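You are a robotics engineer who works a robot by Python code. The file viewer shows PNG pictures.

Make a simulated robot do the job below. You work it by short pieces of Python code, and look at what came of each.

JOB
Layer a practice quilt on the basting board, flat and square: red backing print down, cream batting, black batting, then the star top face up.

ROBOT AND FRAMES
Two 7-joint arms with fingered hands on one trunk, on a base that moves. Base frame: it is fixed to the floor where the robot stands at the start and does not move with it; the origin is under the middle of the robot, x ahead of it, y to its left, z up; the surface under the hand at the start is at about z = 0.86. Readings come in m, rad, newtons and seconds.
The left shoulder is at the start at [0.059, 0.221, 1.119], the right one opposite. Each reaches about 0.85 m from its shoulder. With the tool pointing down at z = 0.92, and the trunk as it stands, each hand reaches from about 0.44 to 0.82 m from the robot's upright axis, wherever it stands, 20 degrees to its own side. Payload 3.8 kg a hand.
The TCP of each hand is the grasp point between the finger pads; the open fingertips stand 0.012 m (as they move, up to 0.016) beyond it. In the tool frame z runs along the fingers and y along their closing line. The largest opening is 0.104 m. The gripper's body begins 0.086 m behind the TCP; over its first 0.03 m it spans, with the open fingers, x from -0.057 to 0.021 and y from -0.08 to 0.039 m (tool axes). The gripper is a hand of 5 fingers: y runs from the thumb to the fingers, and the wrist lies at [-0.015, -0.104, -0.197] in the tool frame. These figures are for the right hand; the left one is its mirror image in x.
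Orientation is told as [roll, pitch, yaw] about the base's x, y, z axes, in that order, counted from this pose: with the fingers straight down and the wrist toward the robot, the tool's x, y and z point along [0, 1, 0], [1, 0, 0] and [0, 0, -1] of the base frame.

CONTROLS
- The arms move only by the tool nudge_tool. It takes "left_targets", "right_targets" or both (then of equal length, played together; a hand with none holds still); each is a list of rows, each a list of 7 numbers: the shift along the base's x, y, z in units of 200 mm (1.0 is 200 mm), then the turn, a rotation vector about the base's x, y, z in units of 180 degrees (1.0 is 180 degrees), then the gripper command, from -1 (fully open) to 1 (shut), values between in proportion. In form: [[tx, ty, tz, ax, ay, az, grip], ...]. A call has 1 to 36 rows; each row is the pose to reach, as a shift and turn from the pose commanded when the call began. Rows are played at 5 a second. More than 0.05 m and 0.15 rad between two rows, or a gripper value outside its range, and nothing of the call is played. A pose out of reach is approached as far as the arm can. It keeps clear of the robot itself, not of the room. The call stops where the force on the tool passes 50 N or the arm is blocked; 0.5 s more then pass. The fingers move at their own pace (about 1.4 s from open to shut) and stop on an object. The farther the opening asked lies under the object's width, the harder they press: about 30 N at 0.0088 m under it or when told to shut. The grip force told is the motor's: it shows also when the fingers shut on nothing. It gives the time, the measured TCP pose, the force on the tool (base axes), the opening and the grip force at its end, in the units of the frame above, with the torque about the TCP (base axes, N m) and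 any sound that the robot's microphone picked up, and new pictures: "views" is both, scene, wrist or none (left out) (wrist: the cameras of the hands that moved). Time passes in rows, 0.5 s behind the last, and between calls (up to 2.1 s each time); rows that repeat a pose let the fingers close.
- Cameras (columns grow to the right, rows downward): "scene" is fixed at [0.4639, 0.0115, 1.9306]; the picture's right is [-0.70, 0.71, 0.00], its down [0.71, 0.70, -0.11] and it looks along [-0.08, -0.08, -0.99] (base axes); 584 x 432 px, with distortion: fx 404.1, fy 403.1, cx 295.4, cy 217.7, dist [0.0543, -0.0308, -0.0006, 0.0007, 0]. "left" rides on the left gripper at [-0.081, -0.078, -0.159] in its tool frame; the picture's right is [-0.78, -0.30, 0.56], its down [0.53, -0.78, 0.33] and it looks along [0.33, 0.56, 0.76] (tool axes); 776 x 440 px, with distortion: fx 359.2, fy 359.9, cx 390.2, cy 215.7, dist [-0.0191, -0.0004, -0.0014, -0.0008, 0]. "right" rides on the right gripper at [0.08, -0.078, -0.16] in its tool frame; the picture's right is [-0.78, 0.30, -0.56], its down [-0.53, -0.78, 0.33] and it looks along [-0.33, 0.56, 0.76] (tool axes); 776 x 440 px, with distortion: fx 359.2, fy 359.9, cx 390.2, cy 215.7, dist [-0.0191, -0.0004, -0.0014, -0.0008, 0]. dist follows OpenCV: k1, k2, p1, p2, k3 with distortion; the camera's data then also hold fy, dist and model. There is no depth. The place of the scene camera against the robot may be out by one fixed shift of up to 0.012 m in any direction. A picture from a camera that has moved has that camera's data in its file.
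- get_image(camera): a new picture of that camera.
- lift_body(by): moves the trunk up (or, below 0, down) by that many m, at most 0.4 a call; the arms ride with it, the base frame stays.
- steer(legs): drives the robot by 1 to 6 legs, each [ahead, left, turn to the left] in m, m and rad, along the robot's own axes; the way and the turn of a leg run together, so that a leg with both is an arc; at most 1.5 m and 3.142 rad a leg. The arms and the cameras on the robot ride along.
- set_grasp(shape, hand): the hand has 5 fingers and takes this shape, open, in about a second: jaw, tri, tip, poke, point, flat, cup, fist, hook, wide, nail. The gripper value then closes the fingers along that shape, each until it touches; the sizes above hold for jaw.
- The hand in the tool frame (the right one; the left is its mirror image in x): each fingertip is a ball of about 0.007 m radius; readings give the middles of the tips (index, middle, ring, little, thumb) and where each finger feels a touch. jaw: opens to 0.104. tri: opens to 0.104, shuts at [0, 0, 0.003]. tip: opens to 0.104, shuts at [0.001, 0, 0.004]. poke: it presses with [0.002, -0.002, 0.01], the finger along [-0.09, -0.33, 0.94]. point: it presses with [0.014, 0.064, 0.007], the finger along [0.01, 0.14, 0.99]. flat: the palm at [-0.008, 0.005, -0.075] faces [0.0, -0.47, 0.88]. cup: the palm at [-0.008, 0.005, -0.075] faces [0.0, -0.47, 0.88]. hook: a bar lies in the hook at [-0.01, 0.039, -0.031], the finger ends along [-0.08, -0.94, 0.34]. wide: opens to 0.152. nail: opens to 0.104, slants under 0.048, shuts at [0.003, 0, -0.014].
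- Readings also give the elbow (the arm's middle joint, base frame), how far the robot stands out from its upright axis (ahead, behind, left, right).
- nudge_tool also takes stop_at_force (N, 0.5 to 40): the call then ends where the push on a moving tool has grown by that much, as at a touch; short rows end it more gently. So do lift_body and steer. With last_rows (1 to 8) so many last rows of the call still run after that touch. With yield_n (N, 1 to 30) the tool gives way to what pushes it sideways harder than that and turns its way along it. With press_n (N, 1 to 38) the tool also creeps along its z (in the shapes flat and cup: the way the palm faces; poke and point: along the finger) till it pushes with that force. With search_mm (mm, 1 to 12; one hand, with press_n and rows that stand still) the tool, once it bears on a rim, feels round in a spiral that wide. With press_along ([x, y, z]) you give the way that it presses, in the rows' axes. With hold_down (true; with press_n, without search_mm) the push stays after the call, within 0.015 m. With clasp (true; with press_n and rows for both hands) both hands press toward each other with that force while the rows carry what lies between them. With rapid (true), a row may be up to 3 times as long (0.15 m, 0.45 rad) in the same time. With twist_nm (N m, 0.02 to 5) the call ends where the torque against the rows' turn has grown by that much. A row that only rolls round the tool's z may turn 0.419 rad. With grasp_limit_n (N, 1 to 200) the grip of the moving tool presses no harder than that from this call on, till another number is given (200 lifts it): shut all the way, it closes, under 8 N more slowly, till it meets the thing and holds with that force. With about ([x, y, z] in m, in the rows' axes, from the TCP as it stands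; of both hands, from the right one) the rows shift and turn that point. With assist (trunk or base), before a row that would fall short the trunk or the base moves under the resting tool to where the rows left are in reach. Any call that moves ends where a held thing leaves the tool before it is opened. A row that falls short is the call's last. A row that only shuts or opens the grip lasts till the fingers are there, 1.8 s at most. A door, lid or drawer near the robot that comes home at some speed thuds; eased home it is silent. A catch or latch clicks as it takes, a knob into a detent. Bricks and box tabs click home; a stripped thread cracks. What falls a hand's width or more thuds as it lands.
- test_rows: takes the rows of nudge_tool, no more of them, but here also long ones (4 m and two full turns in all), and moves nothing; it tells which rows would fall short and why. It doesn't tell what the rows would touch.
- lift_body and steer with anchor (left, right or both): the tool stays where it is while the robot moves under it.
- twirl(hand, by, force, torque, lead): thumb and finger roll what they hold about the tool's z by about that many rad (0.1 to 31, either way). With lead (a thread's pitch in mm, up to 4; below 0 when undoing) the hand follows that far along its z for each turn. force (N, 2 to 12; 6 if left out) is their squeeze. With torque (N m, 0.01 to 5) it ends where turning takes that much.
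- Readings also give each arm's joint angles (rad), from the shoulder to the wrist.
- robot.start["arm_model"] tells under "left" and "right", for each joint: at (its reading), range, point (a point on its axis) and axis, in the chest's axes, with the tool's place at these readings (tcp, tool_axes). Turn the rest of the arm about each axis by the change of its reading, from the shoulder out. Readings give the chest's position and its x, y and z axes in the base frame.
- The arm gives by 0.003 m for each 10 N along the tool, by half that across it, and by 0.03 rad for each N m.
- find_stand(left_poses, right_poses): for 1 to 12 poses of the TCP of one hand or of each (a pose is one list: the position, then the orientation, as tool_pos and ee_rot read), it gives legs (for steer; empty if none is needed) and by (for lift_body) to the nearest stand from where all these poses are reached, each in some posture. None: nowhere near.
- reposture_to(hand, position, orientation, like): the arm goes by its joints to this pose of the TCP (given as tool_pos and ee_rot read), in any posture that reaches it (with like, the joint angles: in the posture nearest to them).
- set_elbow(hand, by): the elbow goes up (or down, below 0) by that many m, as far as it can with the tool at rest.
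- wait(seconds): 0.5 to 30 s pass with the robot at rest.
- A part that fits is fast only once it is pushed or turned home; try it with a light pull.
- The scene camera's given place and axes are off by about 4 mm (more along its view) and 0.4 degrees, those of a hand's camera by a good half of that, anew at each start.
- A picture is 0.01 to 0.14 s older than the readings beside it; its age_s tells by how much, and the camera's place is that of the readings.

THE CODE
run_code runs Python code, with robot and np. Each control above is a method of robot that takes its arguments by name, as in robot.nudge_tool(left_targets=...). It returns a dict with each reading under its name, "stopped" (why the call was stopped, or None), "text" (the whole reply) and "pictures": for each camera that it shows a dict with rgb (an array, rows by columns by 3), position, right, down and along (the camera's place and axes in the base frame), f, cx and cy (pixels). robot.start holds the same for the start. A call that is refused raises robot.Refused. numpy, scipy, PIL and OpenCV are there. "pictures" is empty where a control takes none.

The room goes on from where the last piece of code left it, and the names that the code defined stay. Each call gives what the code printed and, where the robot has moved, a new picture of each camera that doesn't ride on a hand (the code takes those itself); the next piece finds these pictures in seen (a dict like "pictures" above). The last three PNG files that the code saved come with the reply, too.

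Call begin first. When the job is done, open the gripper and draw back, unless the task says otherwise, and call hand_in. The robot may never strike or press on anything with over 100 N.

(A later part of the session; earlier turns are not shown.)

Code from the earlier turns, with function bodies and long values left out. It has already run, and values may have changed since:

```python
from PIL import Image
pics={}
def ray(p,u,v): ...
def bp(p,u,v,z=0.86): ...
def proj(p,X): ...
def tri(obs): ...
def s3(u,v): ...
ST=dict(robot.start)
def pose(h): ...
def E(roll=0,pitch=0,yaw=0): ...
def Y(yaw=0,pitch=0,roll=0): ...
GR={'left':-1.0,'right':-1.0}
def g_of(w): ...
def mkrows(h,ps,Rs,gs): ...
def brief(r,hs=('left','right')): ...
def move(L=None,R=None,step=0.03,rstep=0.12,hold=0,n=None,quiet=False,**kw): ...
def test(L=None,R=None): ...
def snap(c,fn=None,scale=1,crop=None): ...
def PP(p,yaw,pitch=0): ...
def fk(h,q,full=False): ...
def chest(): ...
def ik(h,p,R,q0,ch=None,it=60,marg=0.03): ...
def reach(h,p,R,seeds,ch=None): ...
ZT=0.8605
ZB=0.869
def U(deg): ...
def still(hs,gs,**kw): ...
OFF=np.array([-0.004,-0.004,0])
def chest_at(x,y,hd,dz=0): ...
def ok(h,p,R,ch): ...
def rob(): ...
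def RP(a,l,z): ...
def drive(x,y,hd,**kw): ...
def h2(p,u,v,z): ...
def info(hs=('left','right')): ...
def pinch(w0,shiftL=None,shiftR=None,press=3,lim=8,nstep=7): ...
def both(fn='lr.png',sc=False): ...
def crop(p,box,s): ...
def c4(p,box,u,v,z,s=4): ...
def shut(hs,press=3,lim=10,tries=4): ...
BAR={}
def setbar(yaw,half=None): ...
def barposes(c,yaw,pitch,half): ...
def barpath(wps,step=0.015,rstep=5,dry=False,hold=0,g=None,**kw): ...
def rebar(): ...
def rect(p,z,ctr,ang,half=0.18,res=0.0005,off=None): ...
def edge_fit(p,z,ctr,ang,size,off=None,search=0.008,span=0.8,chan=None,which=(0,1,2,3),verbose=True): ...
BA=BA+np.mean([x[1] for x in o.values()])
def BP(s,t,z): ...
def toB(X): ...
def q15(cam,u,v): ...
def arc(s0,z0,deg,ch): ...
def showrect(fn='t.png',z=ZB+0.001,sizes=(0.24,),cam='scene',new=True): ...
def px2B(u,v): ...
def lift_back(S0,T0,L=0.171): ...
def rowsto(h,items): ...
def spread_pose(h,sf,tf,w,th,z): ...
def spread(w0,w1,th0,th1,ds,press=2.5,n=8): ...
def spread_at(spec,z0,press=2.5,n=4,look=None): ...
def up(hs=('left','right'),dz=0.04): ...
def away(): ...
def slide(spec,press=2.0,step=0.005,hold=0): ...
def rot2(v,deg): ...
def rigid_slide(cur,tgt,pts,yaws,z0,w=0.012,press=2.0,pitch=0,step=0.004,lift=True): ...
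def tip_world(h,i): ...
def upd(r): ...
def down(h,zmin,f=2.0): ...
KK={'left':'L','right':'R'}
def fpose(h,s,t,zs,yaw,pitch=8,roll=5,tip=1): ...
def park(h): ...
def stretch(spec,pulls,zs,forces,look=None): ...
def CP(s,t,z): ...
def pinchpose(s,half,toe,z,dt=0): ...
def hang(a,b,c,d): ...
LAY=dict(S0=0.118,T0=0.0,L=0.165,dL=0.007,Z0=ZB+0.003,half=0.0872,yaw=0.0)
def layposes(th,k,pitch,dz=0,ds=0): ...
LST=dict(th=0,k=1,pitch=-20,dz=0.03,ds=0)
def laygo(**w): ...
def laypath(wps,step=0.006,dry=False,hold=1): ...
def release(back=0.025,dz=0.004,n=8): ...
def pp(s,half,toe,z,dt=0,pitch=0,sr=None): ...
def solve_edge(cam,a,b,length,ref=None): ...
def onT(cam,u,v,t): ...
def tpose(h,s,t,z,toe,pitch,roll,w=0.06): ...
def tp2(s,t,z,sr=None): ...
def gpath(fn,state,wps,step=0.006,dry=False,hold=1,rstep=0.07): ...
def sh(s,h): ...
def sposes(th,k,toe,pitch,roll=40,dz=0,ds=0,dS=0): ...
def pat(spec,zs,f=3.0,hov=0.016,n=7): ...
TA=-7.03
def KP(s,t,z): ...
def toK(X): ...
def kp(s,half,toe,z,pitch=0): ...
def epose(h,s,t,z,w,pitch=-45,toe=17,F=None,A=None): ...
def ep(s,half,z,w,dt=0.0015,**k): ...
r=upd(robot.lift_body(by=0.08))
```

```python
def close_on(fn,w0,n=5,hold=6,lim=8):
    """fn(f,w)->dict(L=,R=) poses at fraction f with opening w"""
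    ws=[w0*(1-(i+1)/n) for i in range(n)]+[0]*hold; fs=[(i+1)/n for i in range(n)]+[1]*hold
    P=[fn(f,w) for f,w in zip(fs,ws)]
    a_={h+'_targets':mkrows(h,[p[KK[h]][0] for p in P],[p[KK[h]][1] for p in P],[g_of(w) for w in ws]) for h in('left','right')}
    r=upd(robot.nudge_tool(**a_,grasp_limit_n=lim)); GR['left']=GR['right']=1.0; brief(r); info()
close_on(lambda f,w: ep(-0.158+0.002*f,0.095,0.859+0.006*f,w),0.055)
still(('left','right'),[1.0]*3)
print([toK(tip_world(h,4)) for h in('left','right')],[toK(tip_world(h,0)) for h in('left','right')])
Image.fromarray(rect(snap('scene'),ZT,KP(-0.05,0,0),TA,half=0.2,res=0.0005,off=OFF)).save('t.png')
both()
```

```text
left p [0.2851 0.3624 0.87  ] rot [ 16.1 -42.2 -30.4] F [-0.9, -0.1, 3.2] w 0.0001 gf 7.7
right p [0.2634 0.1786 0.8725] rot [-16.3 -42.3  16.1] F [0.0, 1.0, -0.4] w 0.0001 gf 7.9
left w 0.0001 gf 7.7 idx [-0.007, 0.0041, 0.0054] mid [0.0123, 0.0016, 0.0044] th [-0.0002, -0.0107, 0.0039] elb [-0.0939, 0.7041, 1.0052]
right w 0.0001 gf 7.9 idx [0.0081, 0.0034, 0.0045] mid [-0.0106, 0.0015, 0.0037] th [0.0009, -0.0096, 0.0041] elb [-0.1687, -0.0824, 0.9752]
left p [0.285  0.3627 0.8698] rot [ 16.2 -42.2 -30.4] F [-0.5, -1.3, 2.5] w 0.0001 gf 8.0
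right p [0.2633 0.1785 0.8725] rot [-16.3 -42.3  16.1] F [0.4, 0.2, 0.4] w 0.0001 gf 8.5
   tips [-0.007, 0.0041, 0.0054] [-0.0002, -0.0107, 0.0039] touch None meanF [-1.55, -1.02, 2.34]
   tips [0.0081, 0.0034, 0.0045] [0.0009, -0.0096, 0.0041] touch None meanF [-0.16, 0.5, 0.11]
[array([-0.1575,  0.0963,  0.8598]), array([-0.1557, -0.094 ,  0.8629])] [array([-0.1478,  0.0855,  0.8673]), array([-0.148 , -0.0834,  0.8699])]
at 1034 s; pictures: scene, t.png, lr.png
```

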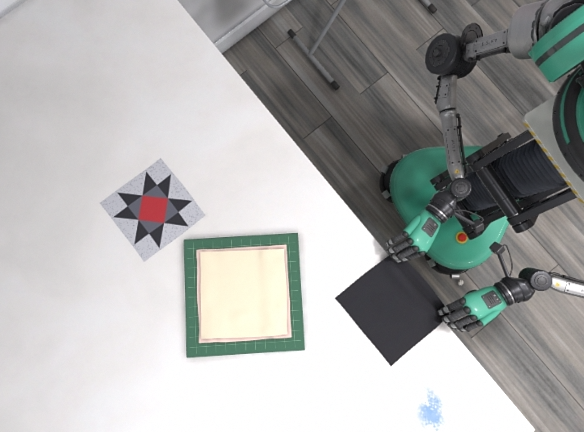

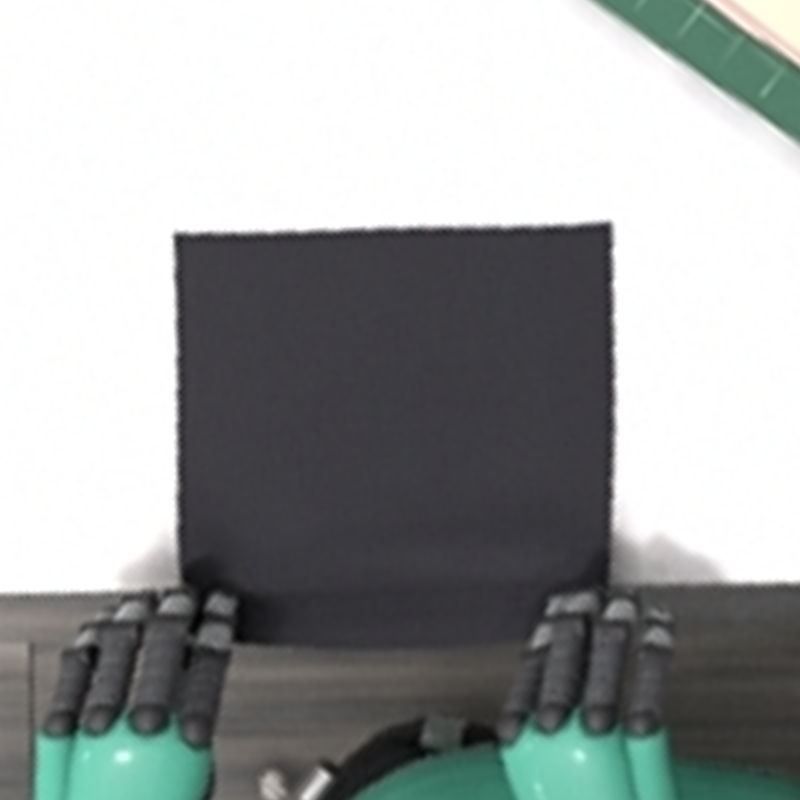

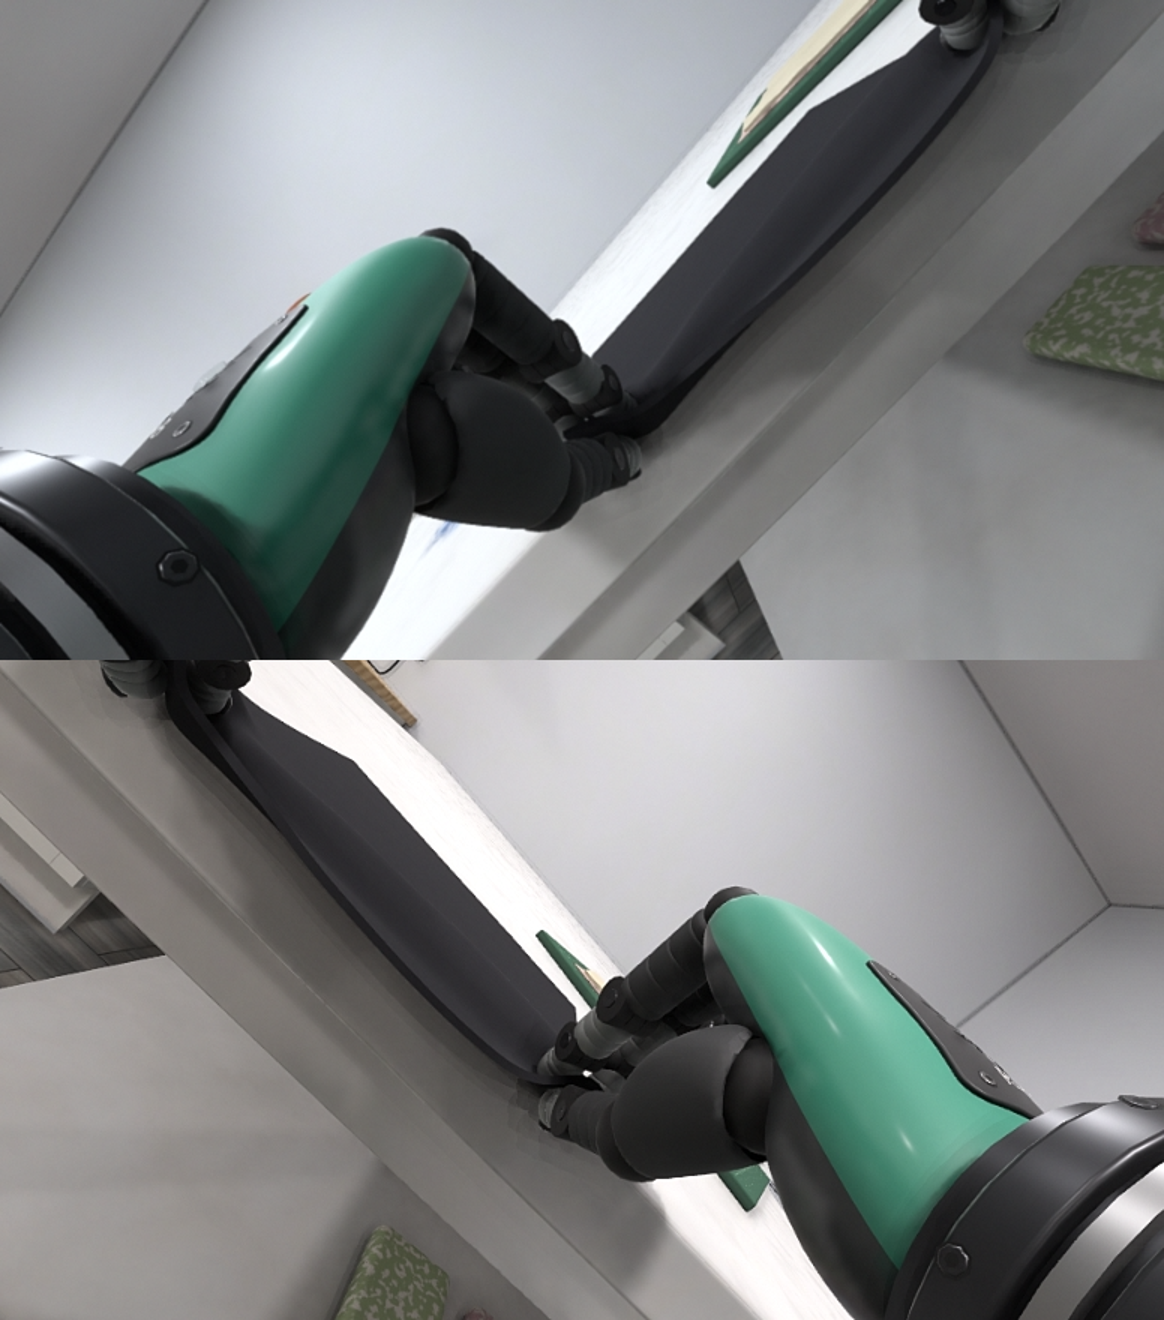

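```python
pl,_=pose('left');pr,_=pose('right')
BAR.update(c=(pl+pr)/2,yaw=TA+0.3,pitch=-45,half=np.linalg.norm(pl-pr)/2,Rl=Y(-14),Rr=Y(14)); print(BAR['half'],toK(BAR['c']))
W=[dict(c=KP(-0.145,0.001,0.90)),dict(c=KP(-0.10,0.001,0.975),pitch=-40),dict(c=KP(-0.03,0.001,1.045),pitch=-33),dict(c=KP(0.02,0.001,1.10),pitch=-30)]
barpath(W,step=0.011,dry=True)
barpath(W[:2],step=0.008)
info();both()
```

```text
0.09274672500956573 [-0.1524  0.0007  0.8712]
every row is in reach
left p [0.3374 0.3576 0.976 ] rot [ 11.3 -38.6 -24.6] F [-0.3, -0.6, -0.6] w 0.0001 gf 7.8
right p [0.3162 0.1726 0.9747] rot [-11.5 -38.4  11.5] F [-0.5, 1.3, -0.6] w 0.0001 gf 7.6
elbows [-0.0235, 0.7004, 1.0267] [-0.1025, -0.088, 1.0054]
left w 0.0001 gf 7.8 idx [-0.0063, 0.0049, 0.0051] mid [0.0123, 0.0016, 0.0044] th [0.0, -0.0103, 0.0042] elb [-0.0235, 0.7004, 1.0267]
right w 0.0001 gf 7.6 idx [0.0081, 0.0034, 0.0045] mid [-0.0106, 0.0015, 0.0037] th [0.0009, -0.0096, 0.0041] elb [-0.1025, -0.088, 1.0054]
at 1039 s; pictures: scene, lr.png
```

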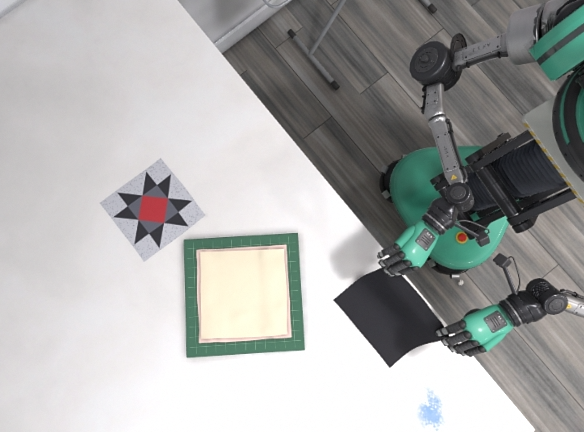

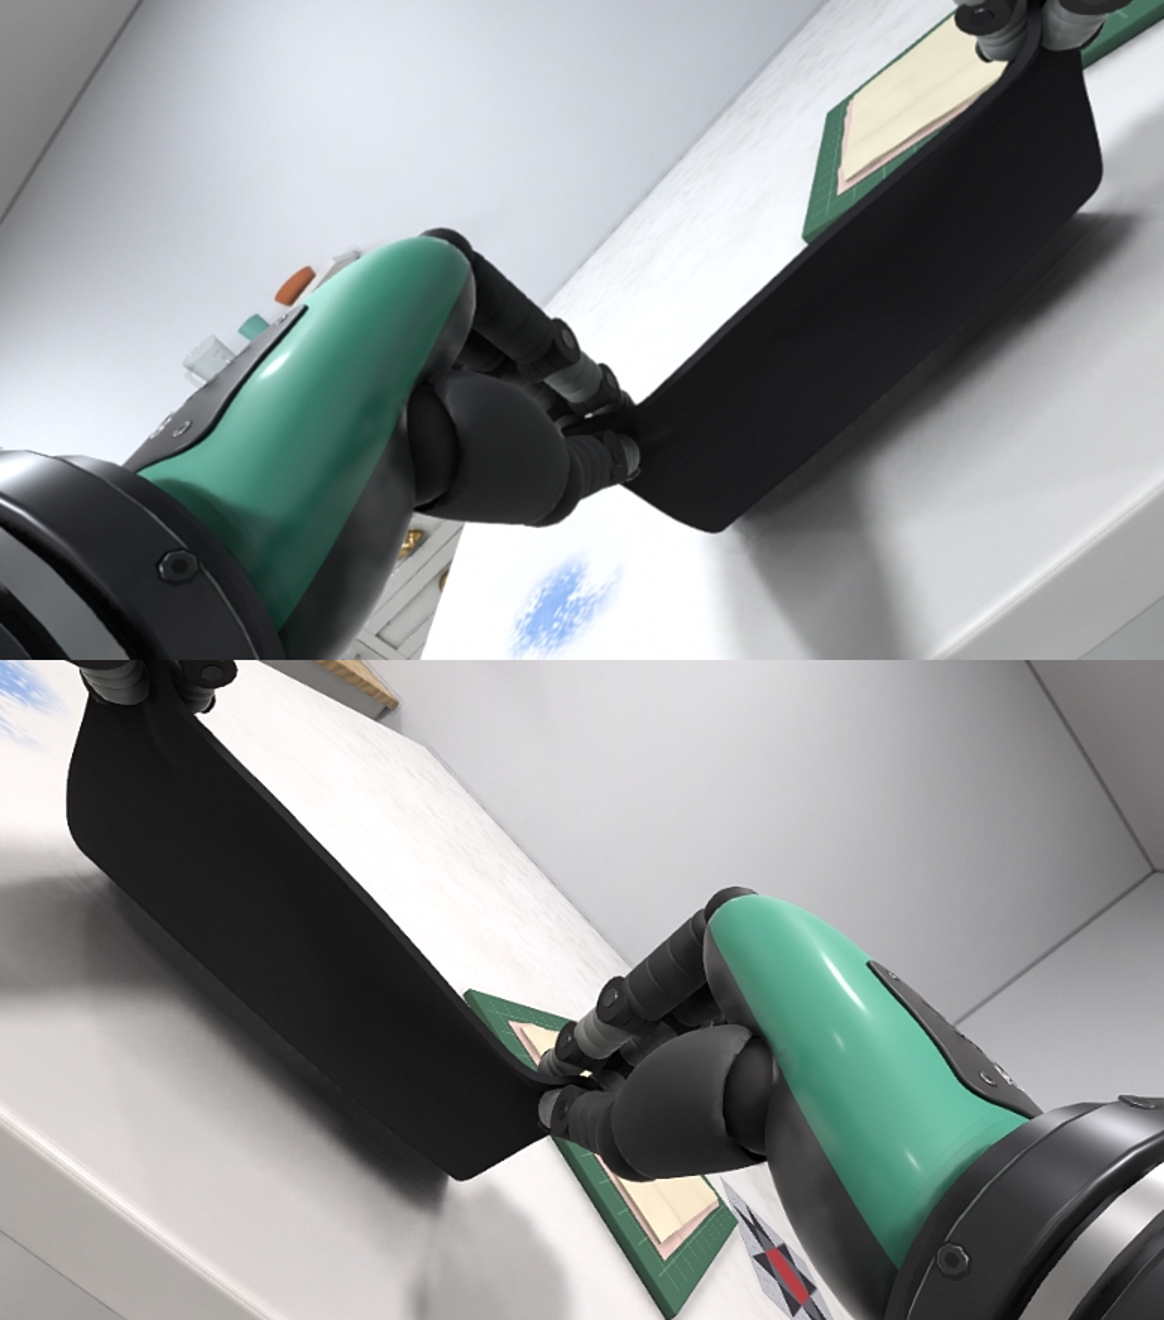

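```python
barpath(W[2:],step=0.009)
barpath([dict(c=RP(0.66,0.06,1.11),yaw=rob()[1]-10)],step=0.012,hold=1)
both('lr0.png')
r=drive(-0.06,0.15,rob()[1])
r=upd(robot.lift_body(by=-0.08,anchor='both')); print(r['stopped'],ST['chest position'],pose('left')[0],pose('right')[0])
r=drive(-0.003,0.048,-15)
rebar(); info(); both()
```

```text
left p [0.4549 0.3405 1.0994] rot [  7.8 -29.1 -22.7] F [0.0, -0.7, 0.4] w 0.0001 gf 8.8
right p [0.4339 0.1593 1.0994] rot [ -8.  -29.    9.3] F [-0.7, 0.1, -0.9] w 0.0001 gf 7.4
elbows [0.0973, 0.634, 1.0759] [0.0115, -0.0472, 1.0929]
left p [0.488  0.2892 1.1097] rot [  8.2 -29.  -39. ] F [-0.5, -1.0, 0.1] w 0.0001 gf 7.4
right p [0.4157 0.1164 1.1108] rot [ -7.8 -29.   -7.1] F [0.1, 1.3, 0.0] w 0.0001 gf 8.0
elbows [0.119, 0.6036, 1.0929] [0.0084, -0.048, 1.0901]
robot (array([-0.0653,  0.1509,  0.    ]), np.float64(-13.349916626548183)) None
None [-0.0464, 0.1488, 1.1417] [0.6322 0.1465 1.1109] [ 0.5602 -0.0281  1.1117]
robot (array([0.0022, 0.0534, 0.    ]), np.float64(-15.2406773504799)) None
bar [ 0.6553 -0.0614  1.11  ] -24.679645761188976 [  0.3186 -29.988  -24.5186] [  0.1812 -30.0423 -24.8407] 0.09503964962056624
left w 0.0001 gf 8.4 idx [-0.0072, 0.0059, 0.0051] mid [0.0123, 0.0016, 0.0044] th [0.0004, -0.0089, 0.0041] elb [0.3713, 0.3394, 1.0367]
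right w 0.0001 gf 7.9 idx [0.0081, 0.0034, 0.0045] mid [-0.0106, 0.0015, 0.0037] th [0.0009, -0.0096, 0.0041] elb [0.2452, -0.3017, 1.0411]
at 1054 s; pictures: scene, lr0.png, lr.png
```

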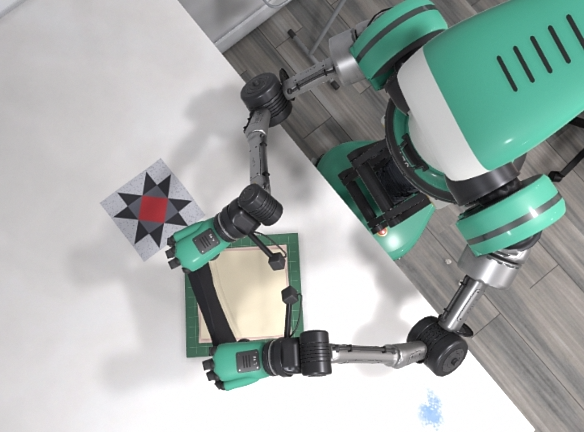

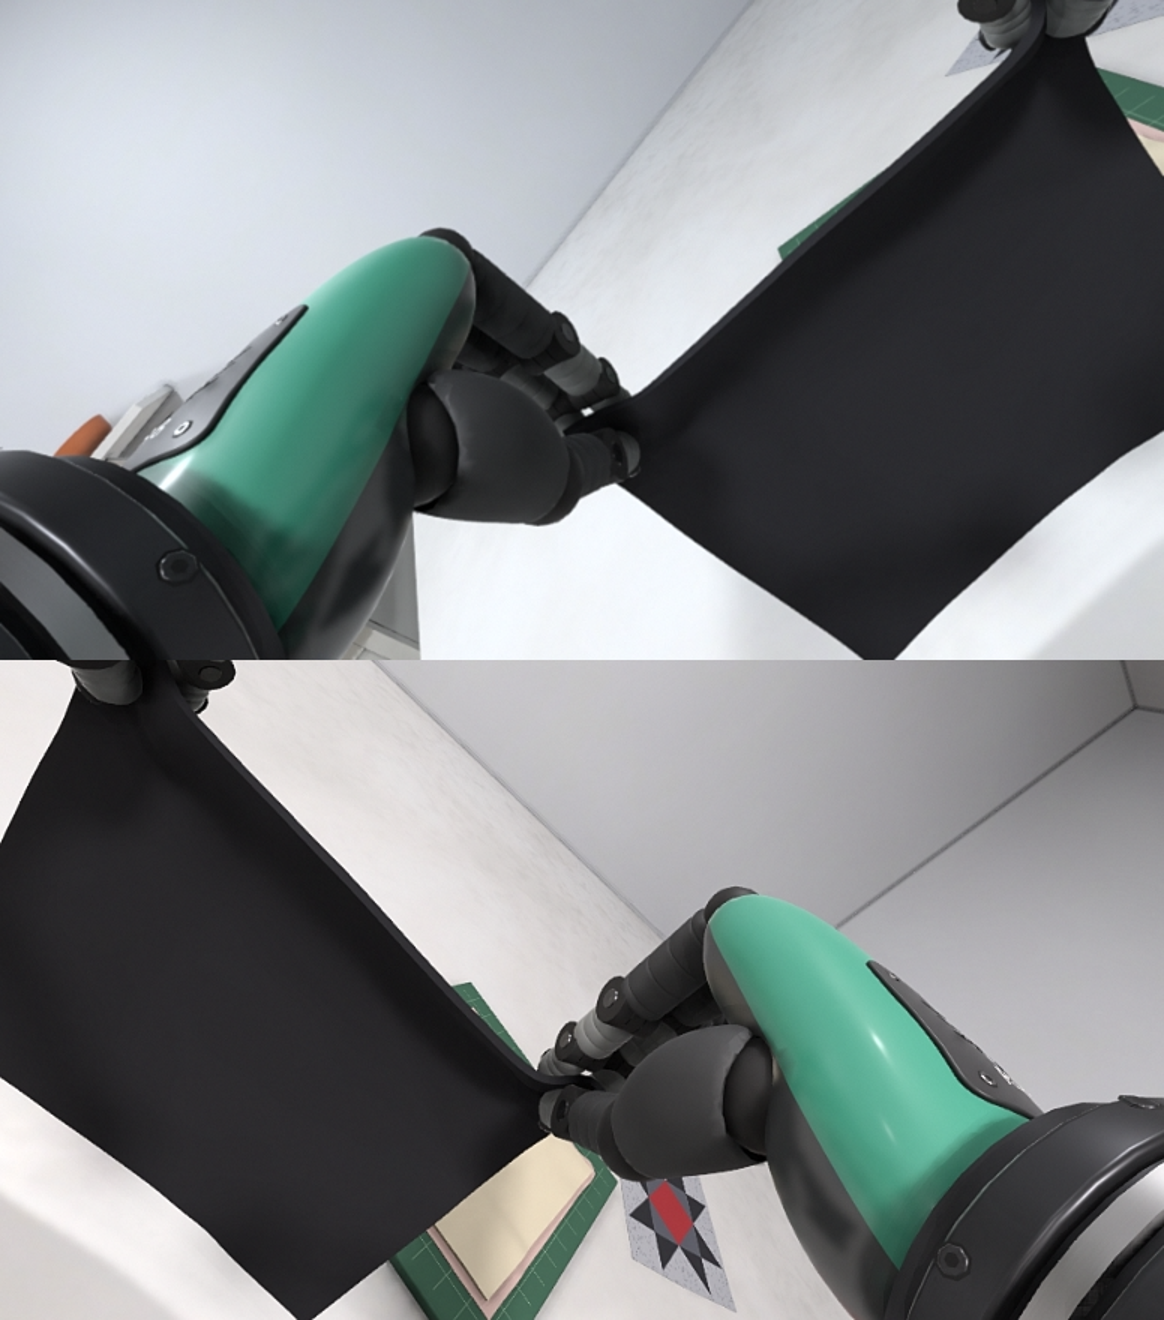

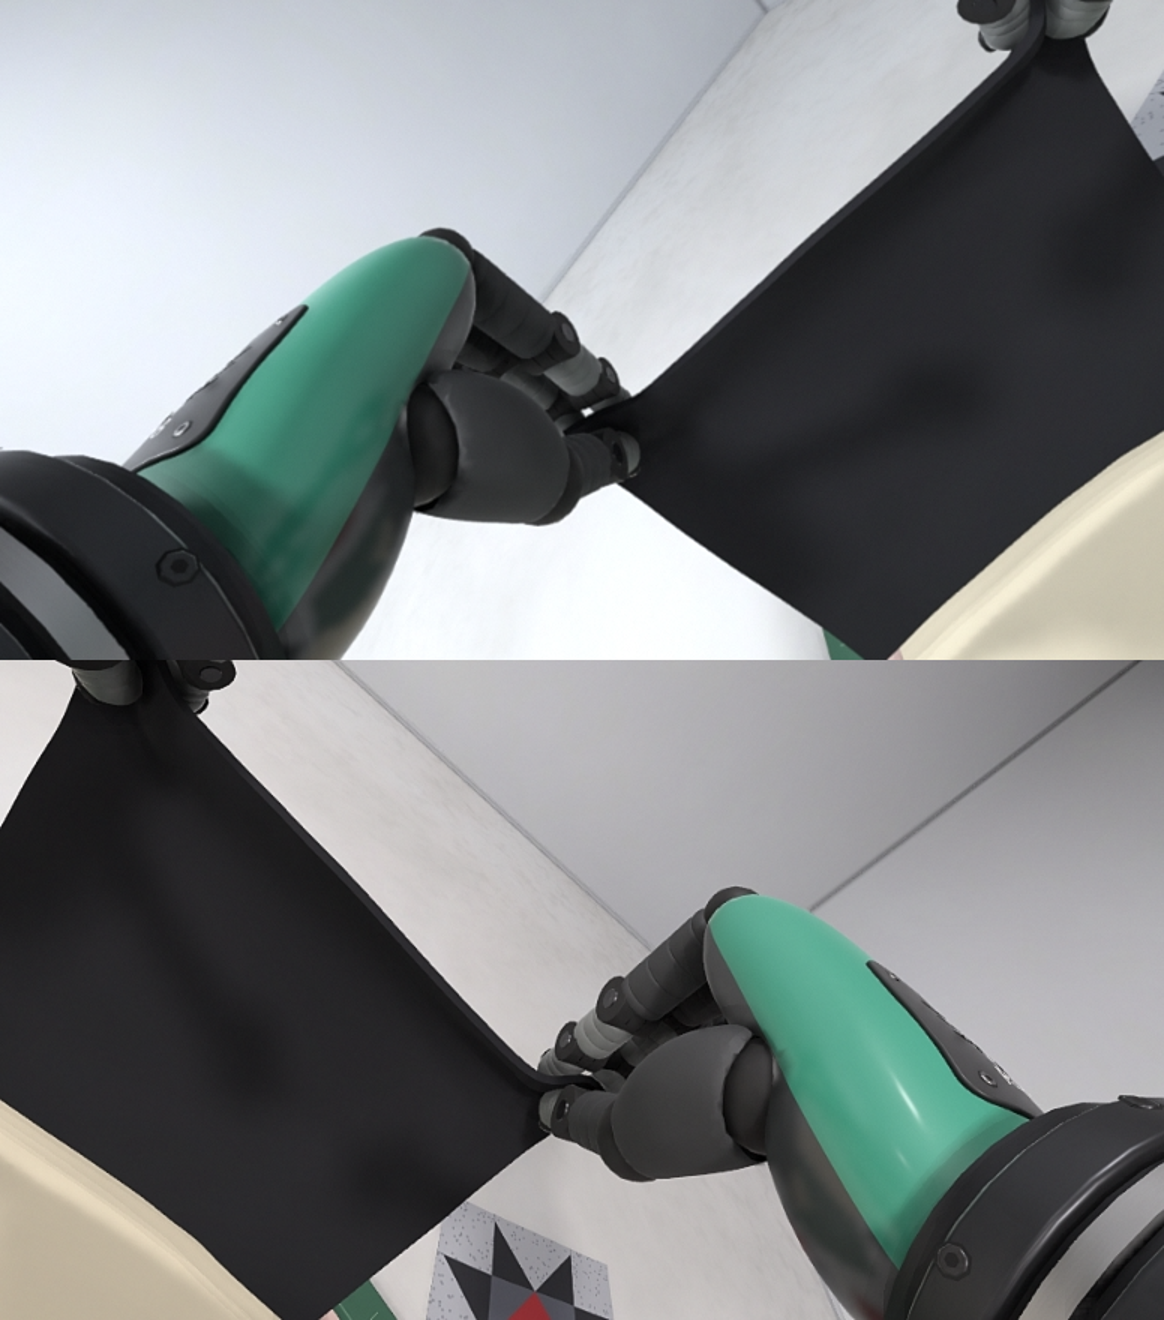

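```python
LAY.update(S0=0.111,T0=-0.003,L=0.198,dL=-0.004,Z0=ZB+0.006,half=0.0925,yaw=0.0)
LST.clear();LST.update(th=0,k=1,pitch=-22,dz=0.025,ds=0.010)
P=layposes(**LST); print(toB(P[0][0]),toB(P[1][0])); r=test(P[0],P[1])
if 'every row is in reach' in r['text']:
    laygo(); BAR['yaw']=BA
    robot.wait(seconds=2.5)
showrect('t.png',z=0.90,sizes=(0.22,));both()
```

```text
[0.121  0.0895 1.096 ] [ 0.121  -0.0955  1.1   ]
every row is in reach
left fingertips at the last pose, as now bent (base frame): [[0.757, -0.061, 1.094], [0.77, -0.046, 1.093], [0.781, -0.035, 1.099], [0.79, -0.024, 1.111], [0.754, -0.045, 1.09]]
right fingertips at the last pose, as now bent (base frame): [[0.644, -0.182, 1.097], [0.633, -0.198, 1.099], [0.623, -0.211, 1.104], [0.614, -0.222, 1.118], [0.629, -0.183, 1.093]]
left p [ 0.7604 -0.0495  1.0956] rot [  4.4 -21.8 -56.6] F [0.0, -0.8, 0.5] w 0.0001 gf 8.1
right p [ 0.6376 -0.1871  1.1009] rot [ -7.1 -20.9 -26.1] F [-1.4, -0.2, -0.2] w 0.0001 gf 8.4
at 1059 s; pictures: scene, t.png, lr.png
```

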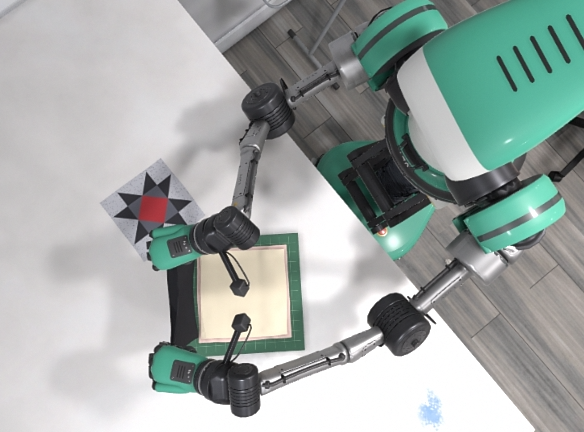

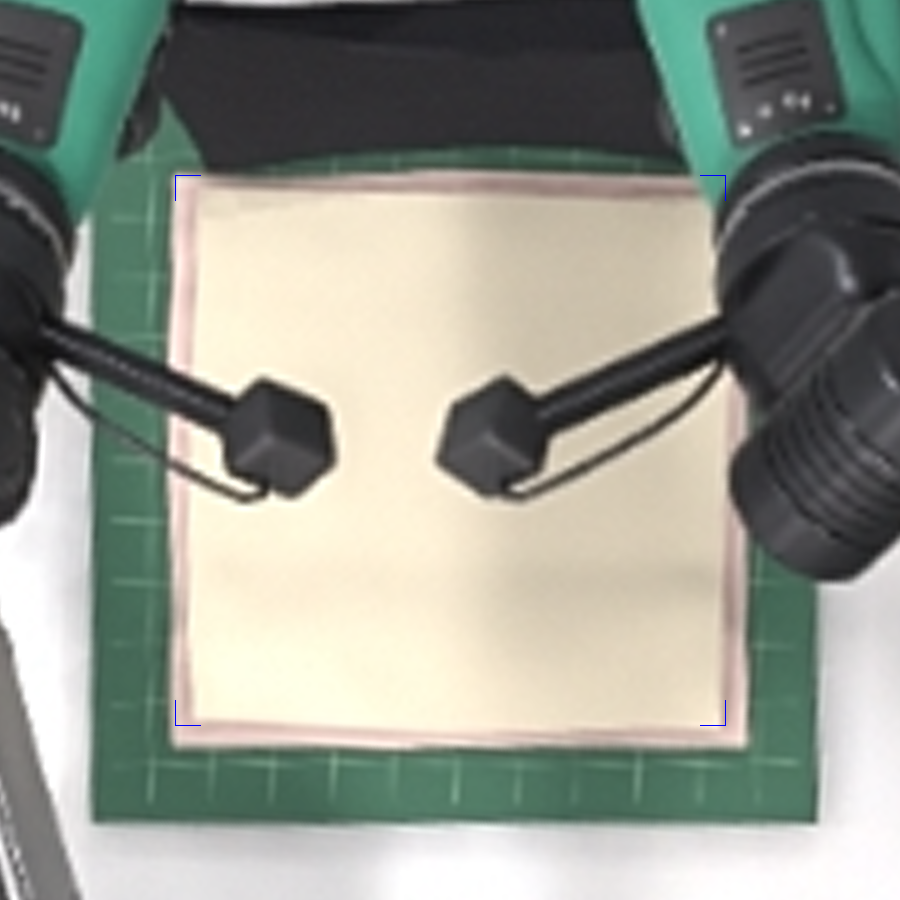

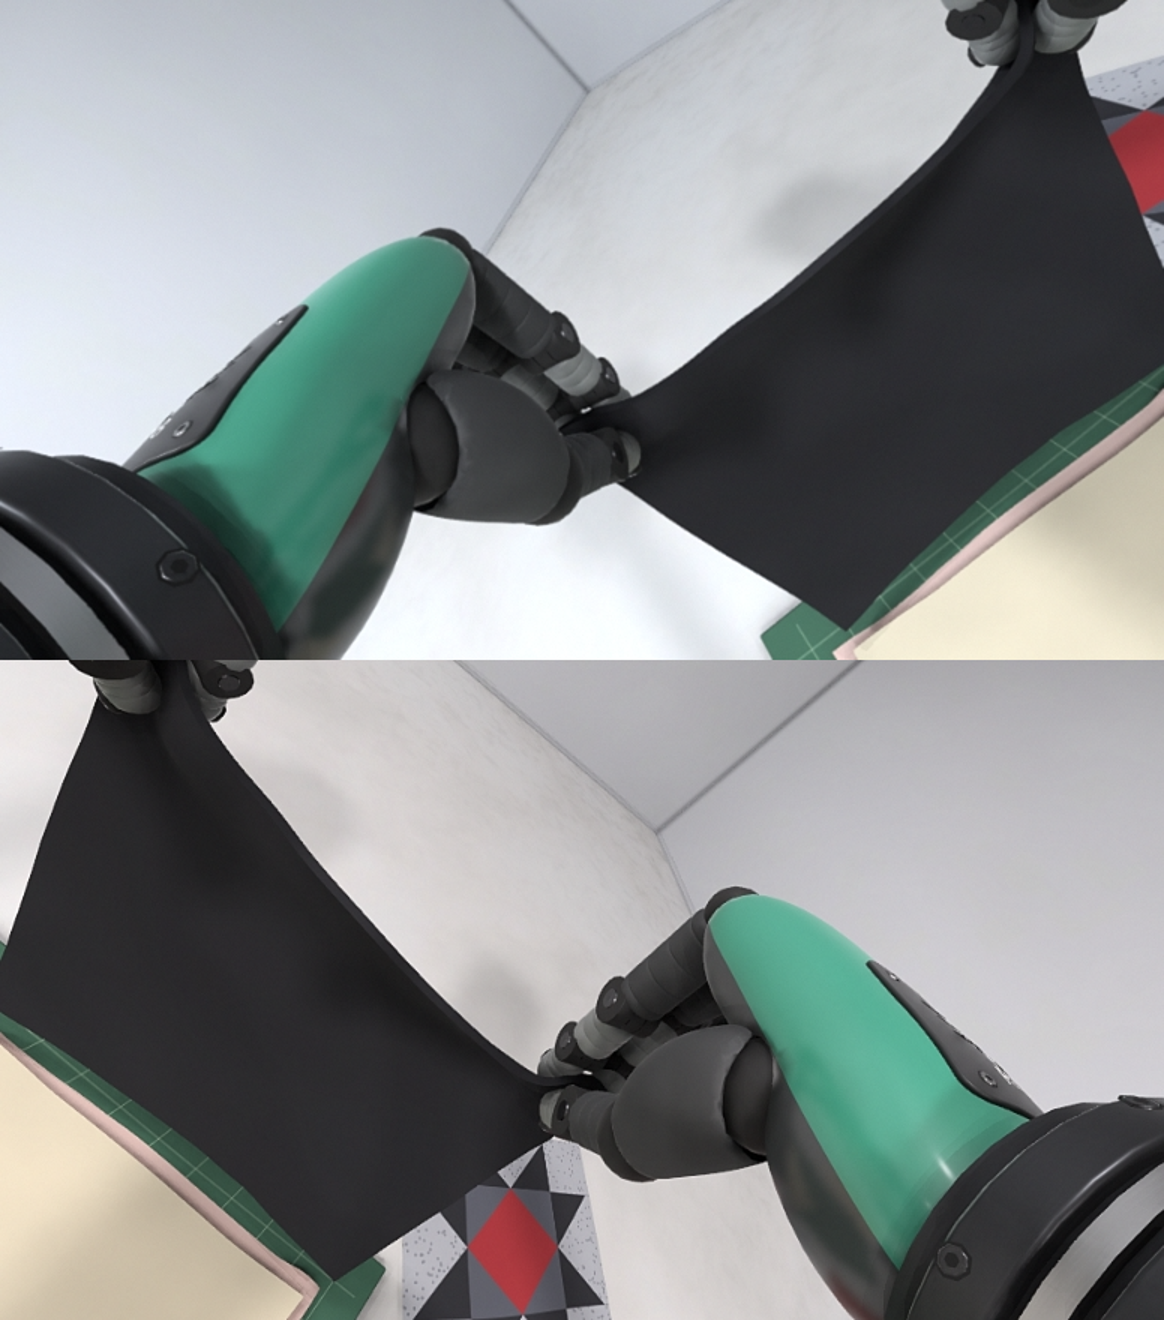

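```python
for z in(0.88,0.89,0.90,0.91):
    A=toB(bp(*q15('left',847,631),z));B=toB(bp(*q15('right',335,1281),z)); 
    X=BP(*px2B(208,176),0.90)-OFF; uv=proj(pics['scene'],X)[0]; C=toB(bp(pics['scene'],uv[0],uv[1],z)+OFF)
    print(z,A,B,np.linalg.norm(A-B).round(4),'scene',C)
print('board',toB(bp(*q15('left',761,636),ZB)),toB(bp(*q15('right',385,1270),ZB)))
print('both-cam corners',toB(tri([q15('left',847,631),q15('right',-17,1002)])),toB(tri([q15('left',1198,342),q15('right',335,1281)])))
```

```text
0.88 [0.1133 0.1006 0.88  ] [ 0.1239 -0.1204  0.88  ] 0.2213 scene [0.1142 0.0997 0.88  ]
0.89 [0.109  0.0985 0.89  ] [ 0.1193 -0.1178  0.89  ] 0.2166 scene [0.1118 0.0981 0.89  ]
0.9 [0.1047 0.0964 0.9   ] [ 0.1148 -0.1152  0.9   ] 0.2118 scene [0.1094 0.0965 0.9   ]
0.91 [0.1005 0.0944 0.91  ] [ 0.1103 -0.1125  0.91  ] 0.2071 scene [0.107  0.0949 0.91  ]
board [0.1445 0.1494 0.869 ] [ 0.1515 -0.146   0.869 ]
both-cam corners [0.1134 0.0991 0.8877] [ 0.1118 -0.1147  0.9003]
at 1059 s; pictures: none, as the robot has not moved
```

```python
LAY.update(dL=0.003,L=0.205); LST.update(dz=0.018)
laypath([dict(dz=0.010)],step=0.002,hold=6); robot.wait(seconds=2)
showrect('t.png',z=0.885,sizes=(0.22,));both()
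```

```text
left p [ 0.7585 -0.05    1.0932] rot [  6.2 -21.  -57.2] F [-0.6, -0.2, 0.2] w 0.0001 gf 8.2
right p [ 0.6346 -0.1868  1.0882] rot [ -4.4 -21.7 -26.9] F [0.0, -0.3, 0.2] w 0.0001 gf 8.9
{'th': 0, 'k': 1, 'pitch': -22, 'dz': 0.01, 'ds': 0.01} [array([0.1212, 0.0883, 1.0932]), array([ 0.12  , -0.0963,  1.0882])]
at 1064 s; pictures: scene, t.png, lr.png
```

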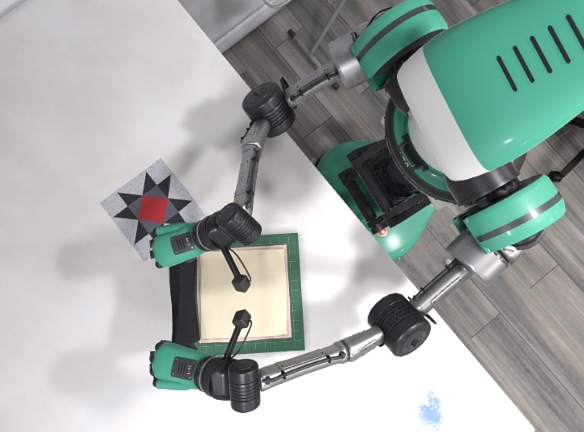

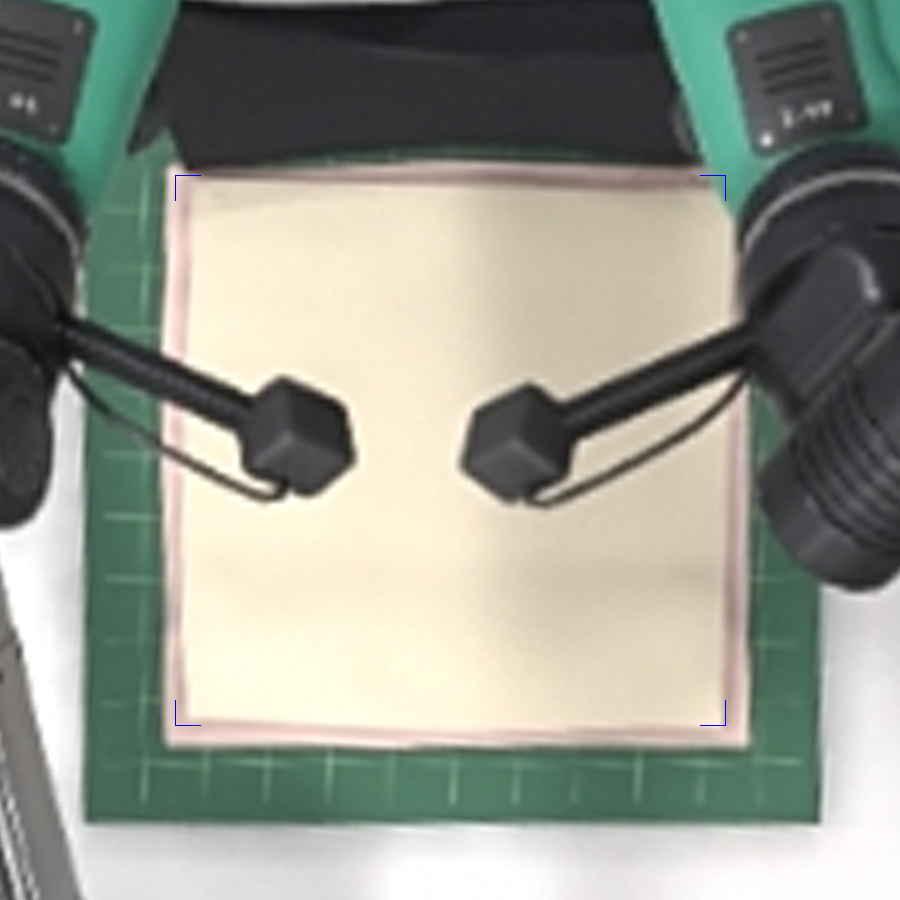

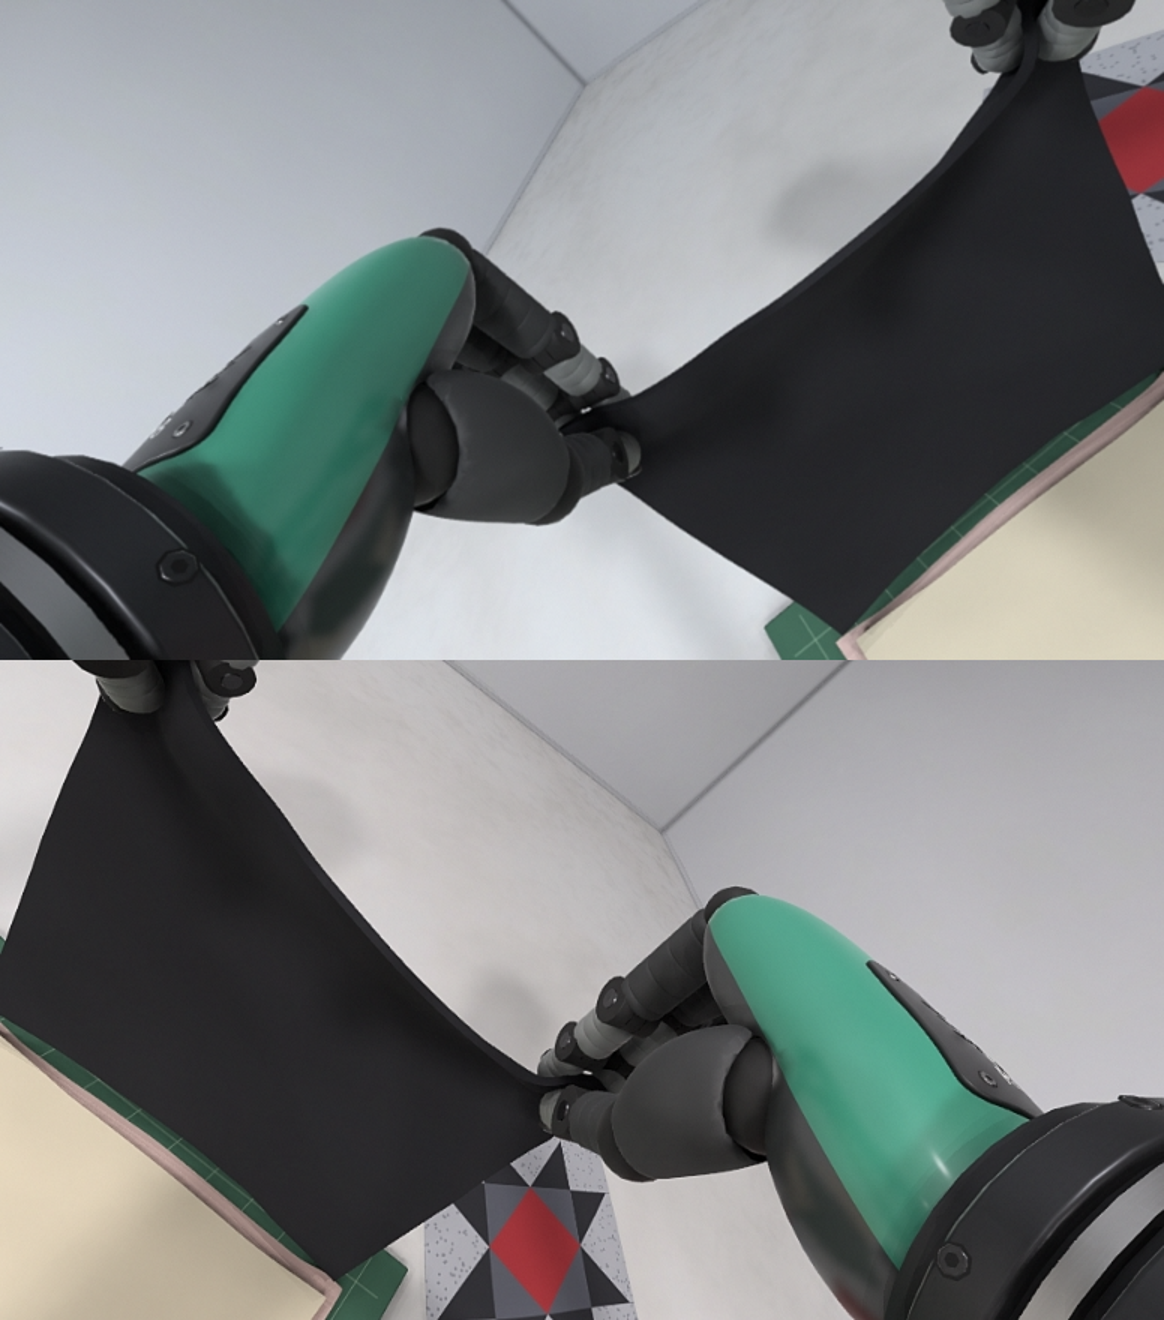

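```python
def dark(cam,thr=55):
    im=snap(cam)['rgb'].astype(float); return (im.max(-1)<thr+15)&(np.abs(im[...,1]-im[...,0])<12)
def darkarea():
    L=dark('left');R=dark('right')
    return L[330:440,480:640].sum(),L[200:330,640:776].sum(),R[300:440,150:330].sum(),R[180:320,0:150].sum()
laypath([dict(ds=0.013,dz=0.008)],step=0.002,hold=5)
print(darkarea()); base=None; log=[]
for dz in(0.006,0.004,0.002,0.0,-0.002):
    P=layposes(**dict(LST,dz=dz)); move(L=P[0],R=P[1],n=2,hold=2,quiet=True); LST['dz']=dz
    a=darkarea(); print(dz,a,[round(pose(h)[0][2],4) for h in('left','right')])
    log.append(np.concatenate([pics['left']['rgb'][330:440,480:640],pics['right']['rgb'][330:440,140:300]],1))
Image.fromarray(np.concatenate(log,0)).resize((640,1100),Image.BICUBIC).save('t.png')
both()
```

```text
left p [ 0.7603 -0.0509  1.0895] rot [  6.8 -21.  -56.9] F [0.8, 1.2, -0.1] w 0.0001 gf 8.1
right p [ 0.6387 -0.1882  1.0858] rot [ -4.4 -21.6 -27.6] F [0.4, 0.1, 0.1] w 0.0001 gf 8.2
{'th': 0, 'k': 1, 'pitch': -22, 'dz': 0.008, 'ds': 0.013} [array([0.1231, 0.0888, 1.0895]), array([ 0.1239, -0.0946,  1.0858])]
(np.int64(9045), np.int64(11943), np.int64(15769), np.int64(16334))
0.006 (np.int64(8771), np.int64(11556), np.int64(15382), np.int64(15769)) [np.float64(1.0872), np.float64(1.085)]
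0.004 (np.int64(9203), np.int64(12235), np.int64(15543), np.int64(15484)) [np.float64(1.0847), np.float64(1.0826)]
0.002 (np.int64(9126), np.int64(11965), np.int64(15451), np.int64(15834)) [np.float64(1.0841), np.float64(1.0805)]
0.0 (np.int64(8819), np.int64(12403), np.int64(15331), np.int64(15034)) [np.float64(1.0815), np.float64(1.0798)]
-0.002 (np.int64(8983), np.int64(11811), np.int64(14444), np.int64(15224)) [np.float64(1.0801), np.float64(1.0739)]
at 1071 s; pictures: scene, t.png, lr.png
```

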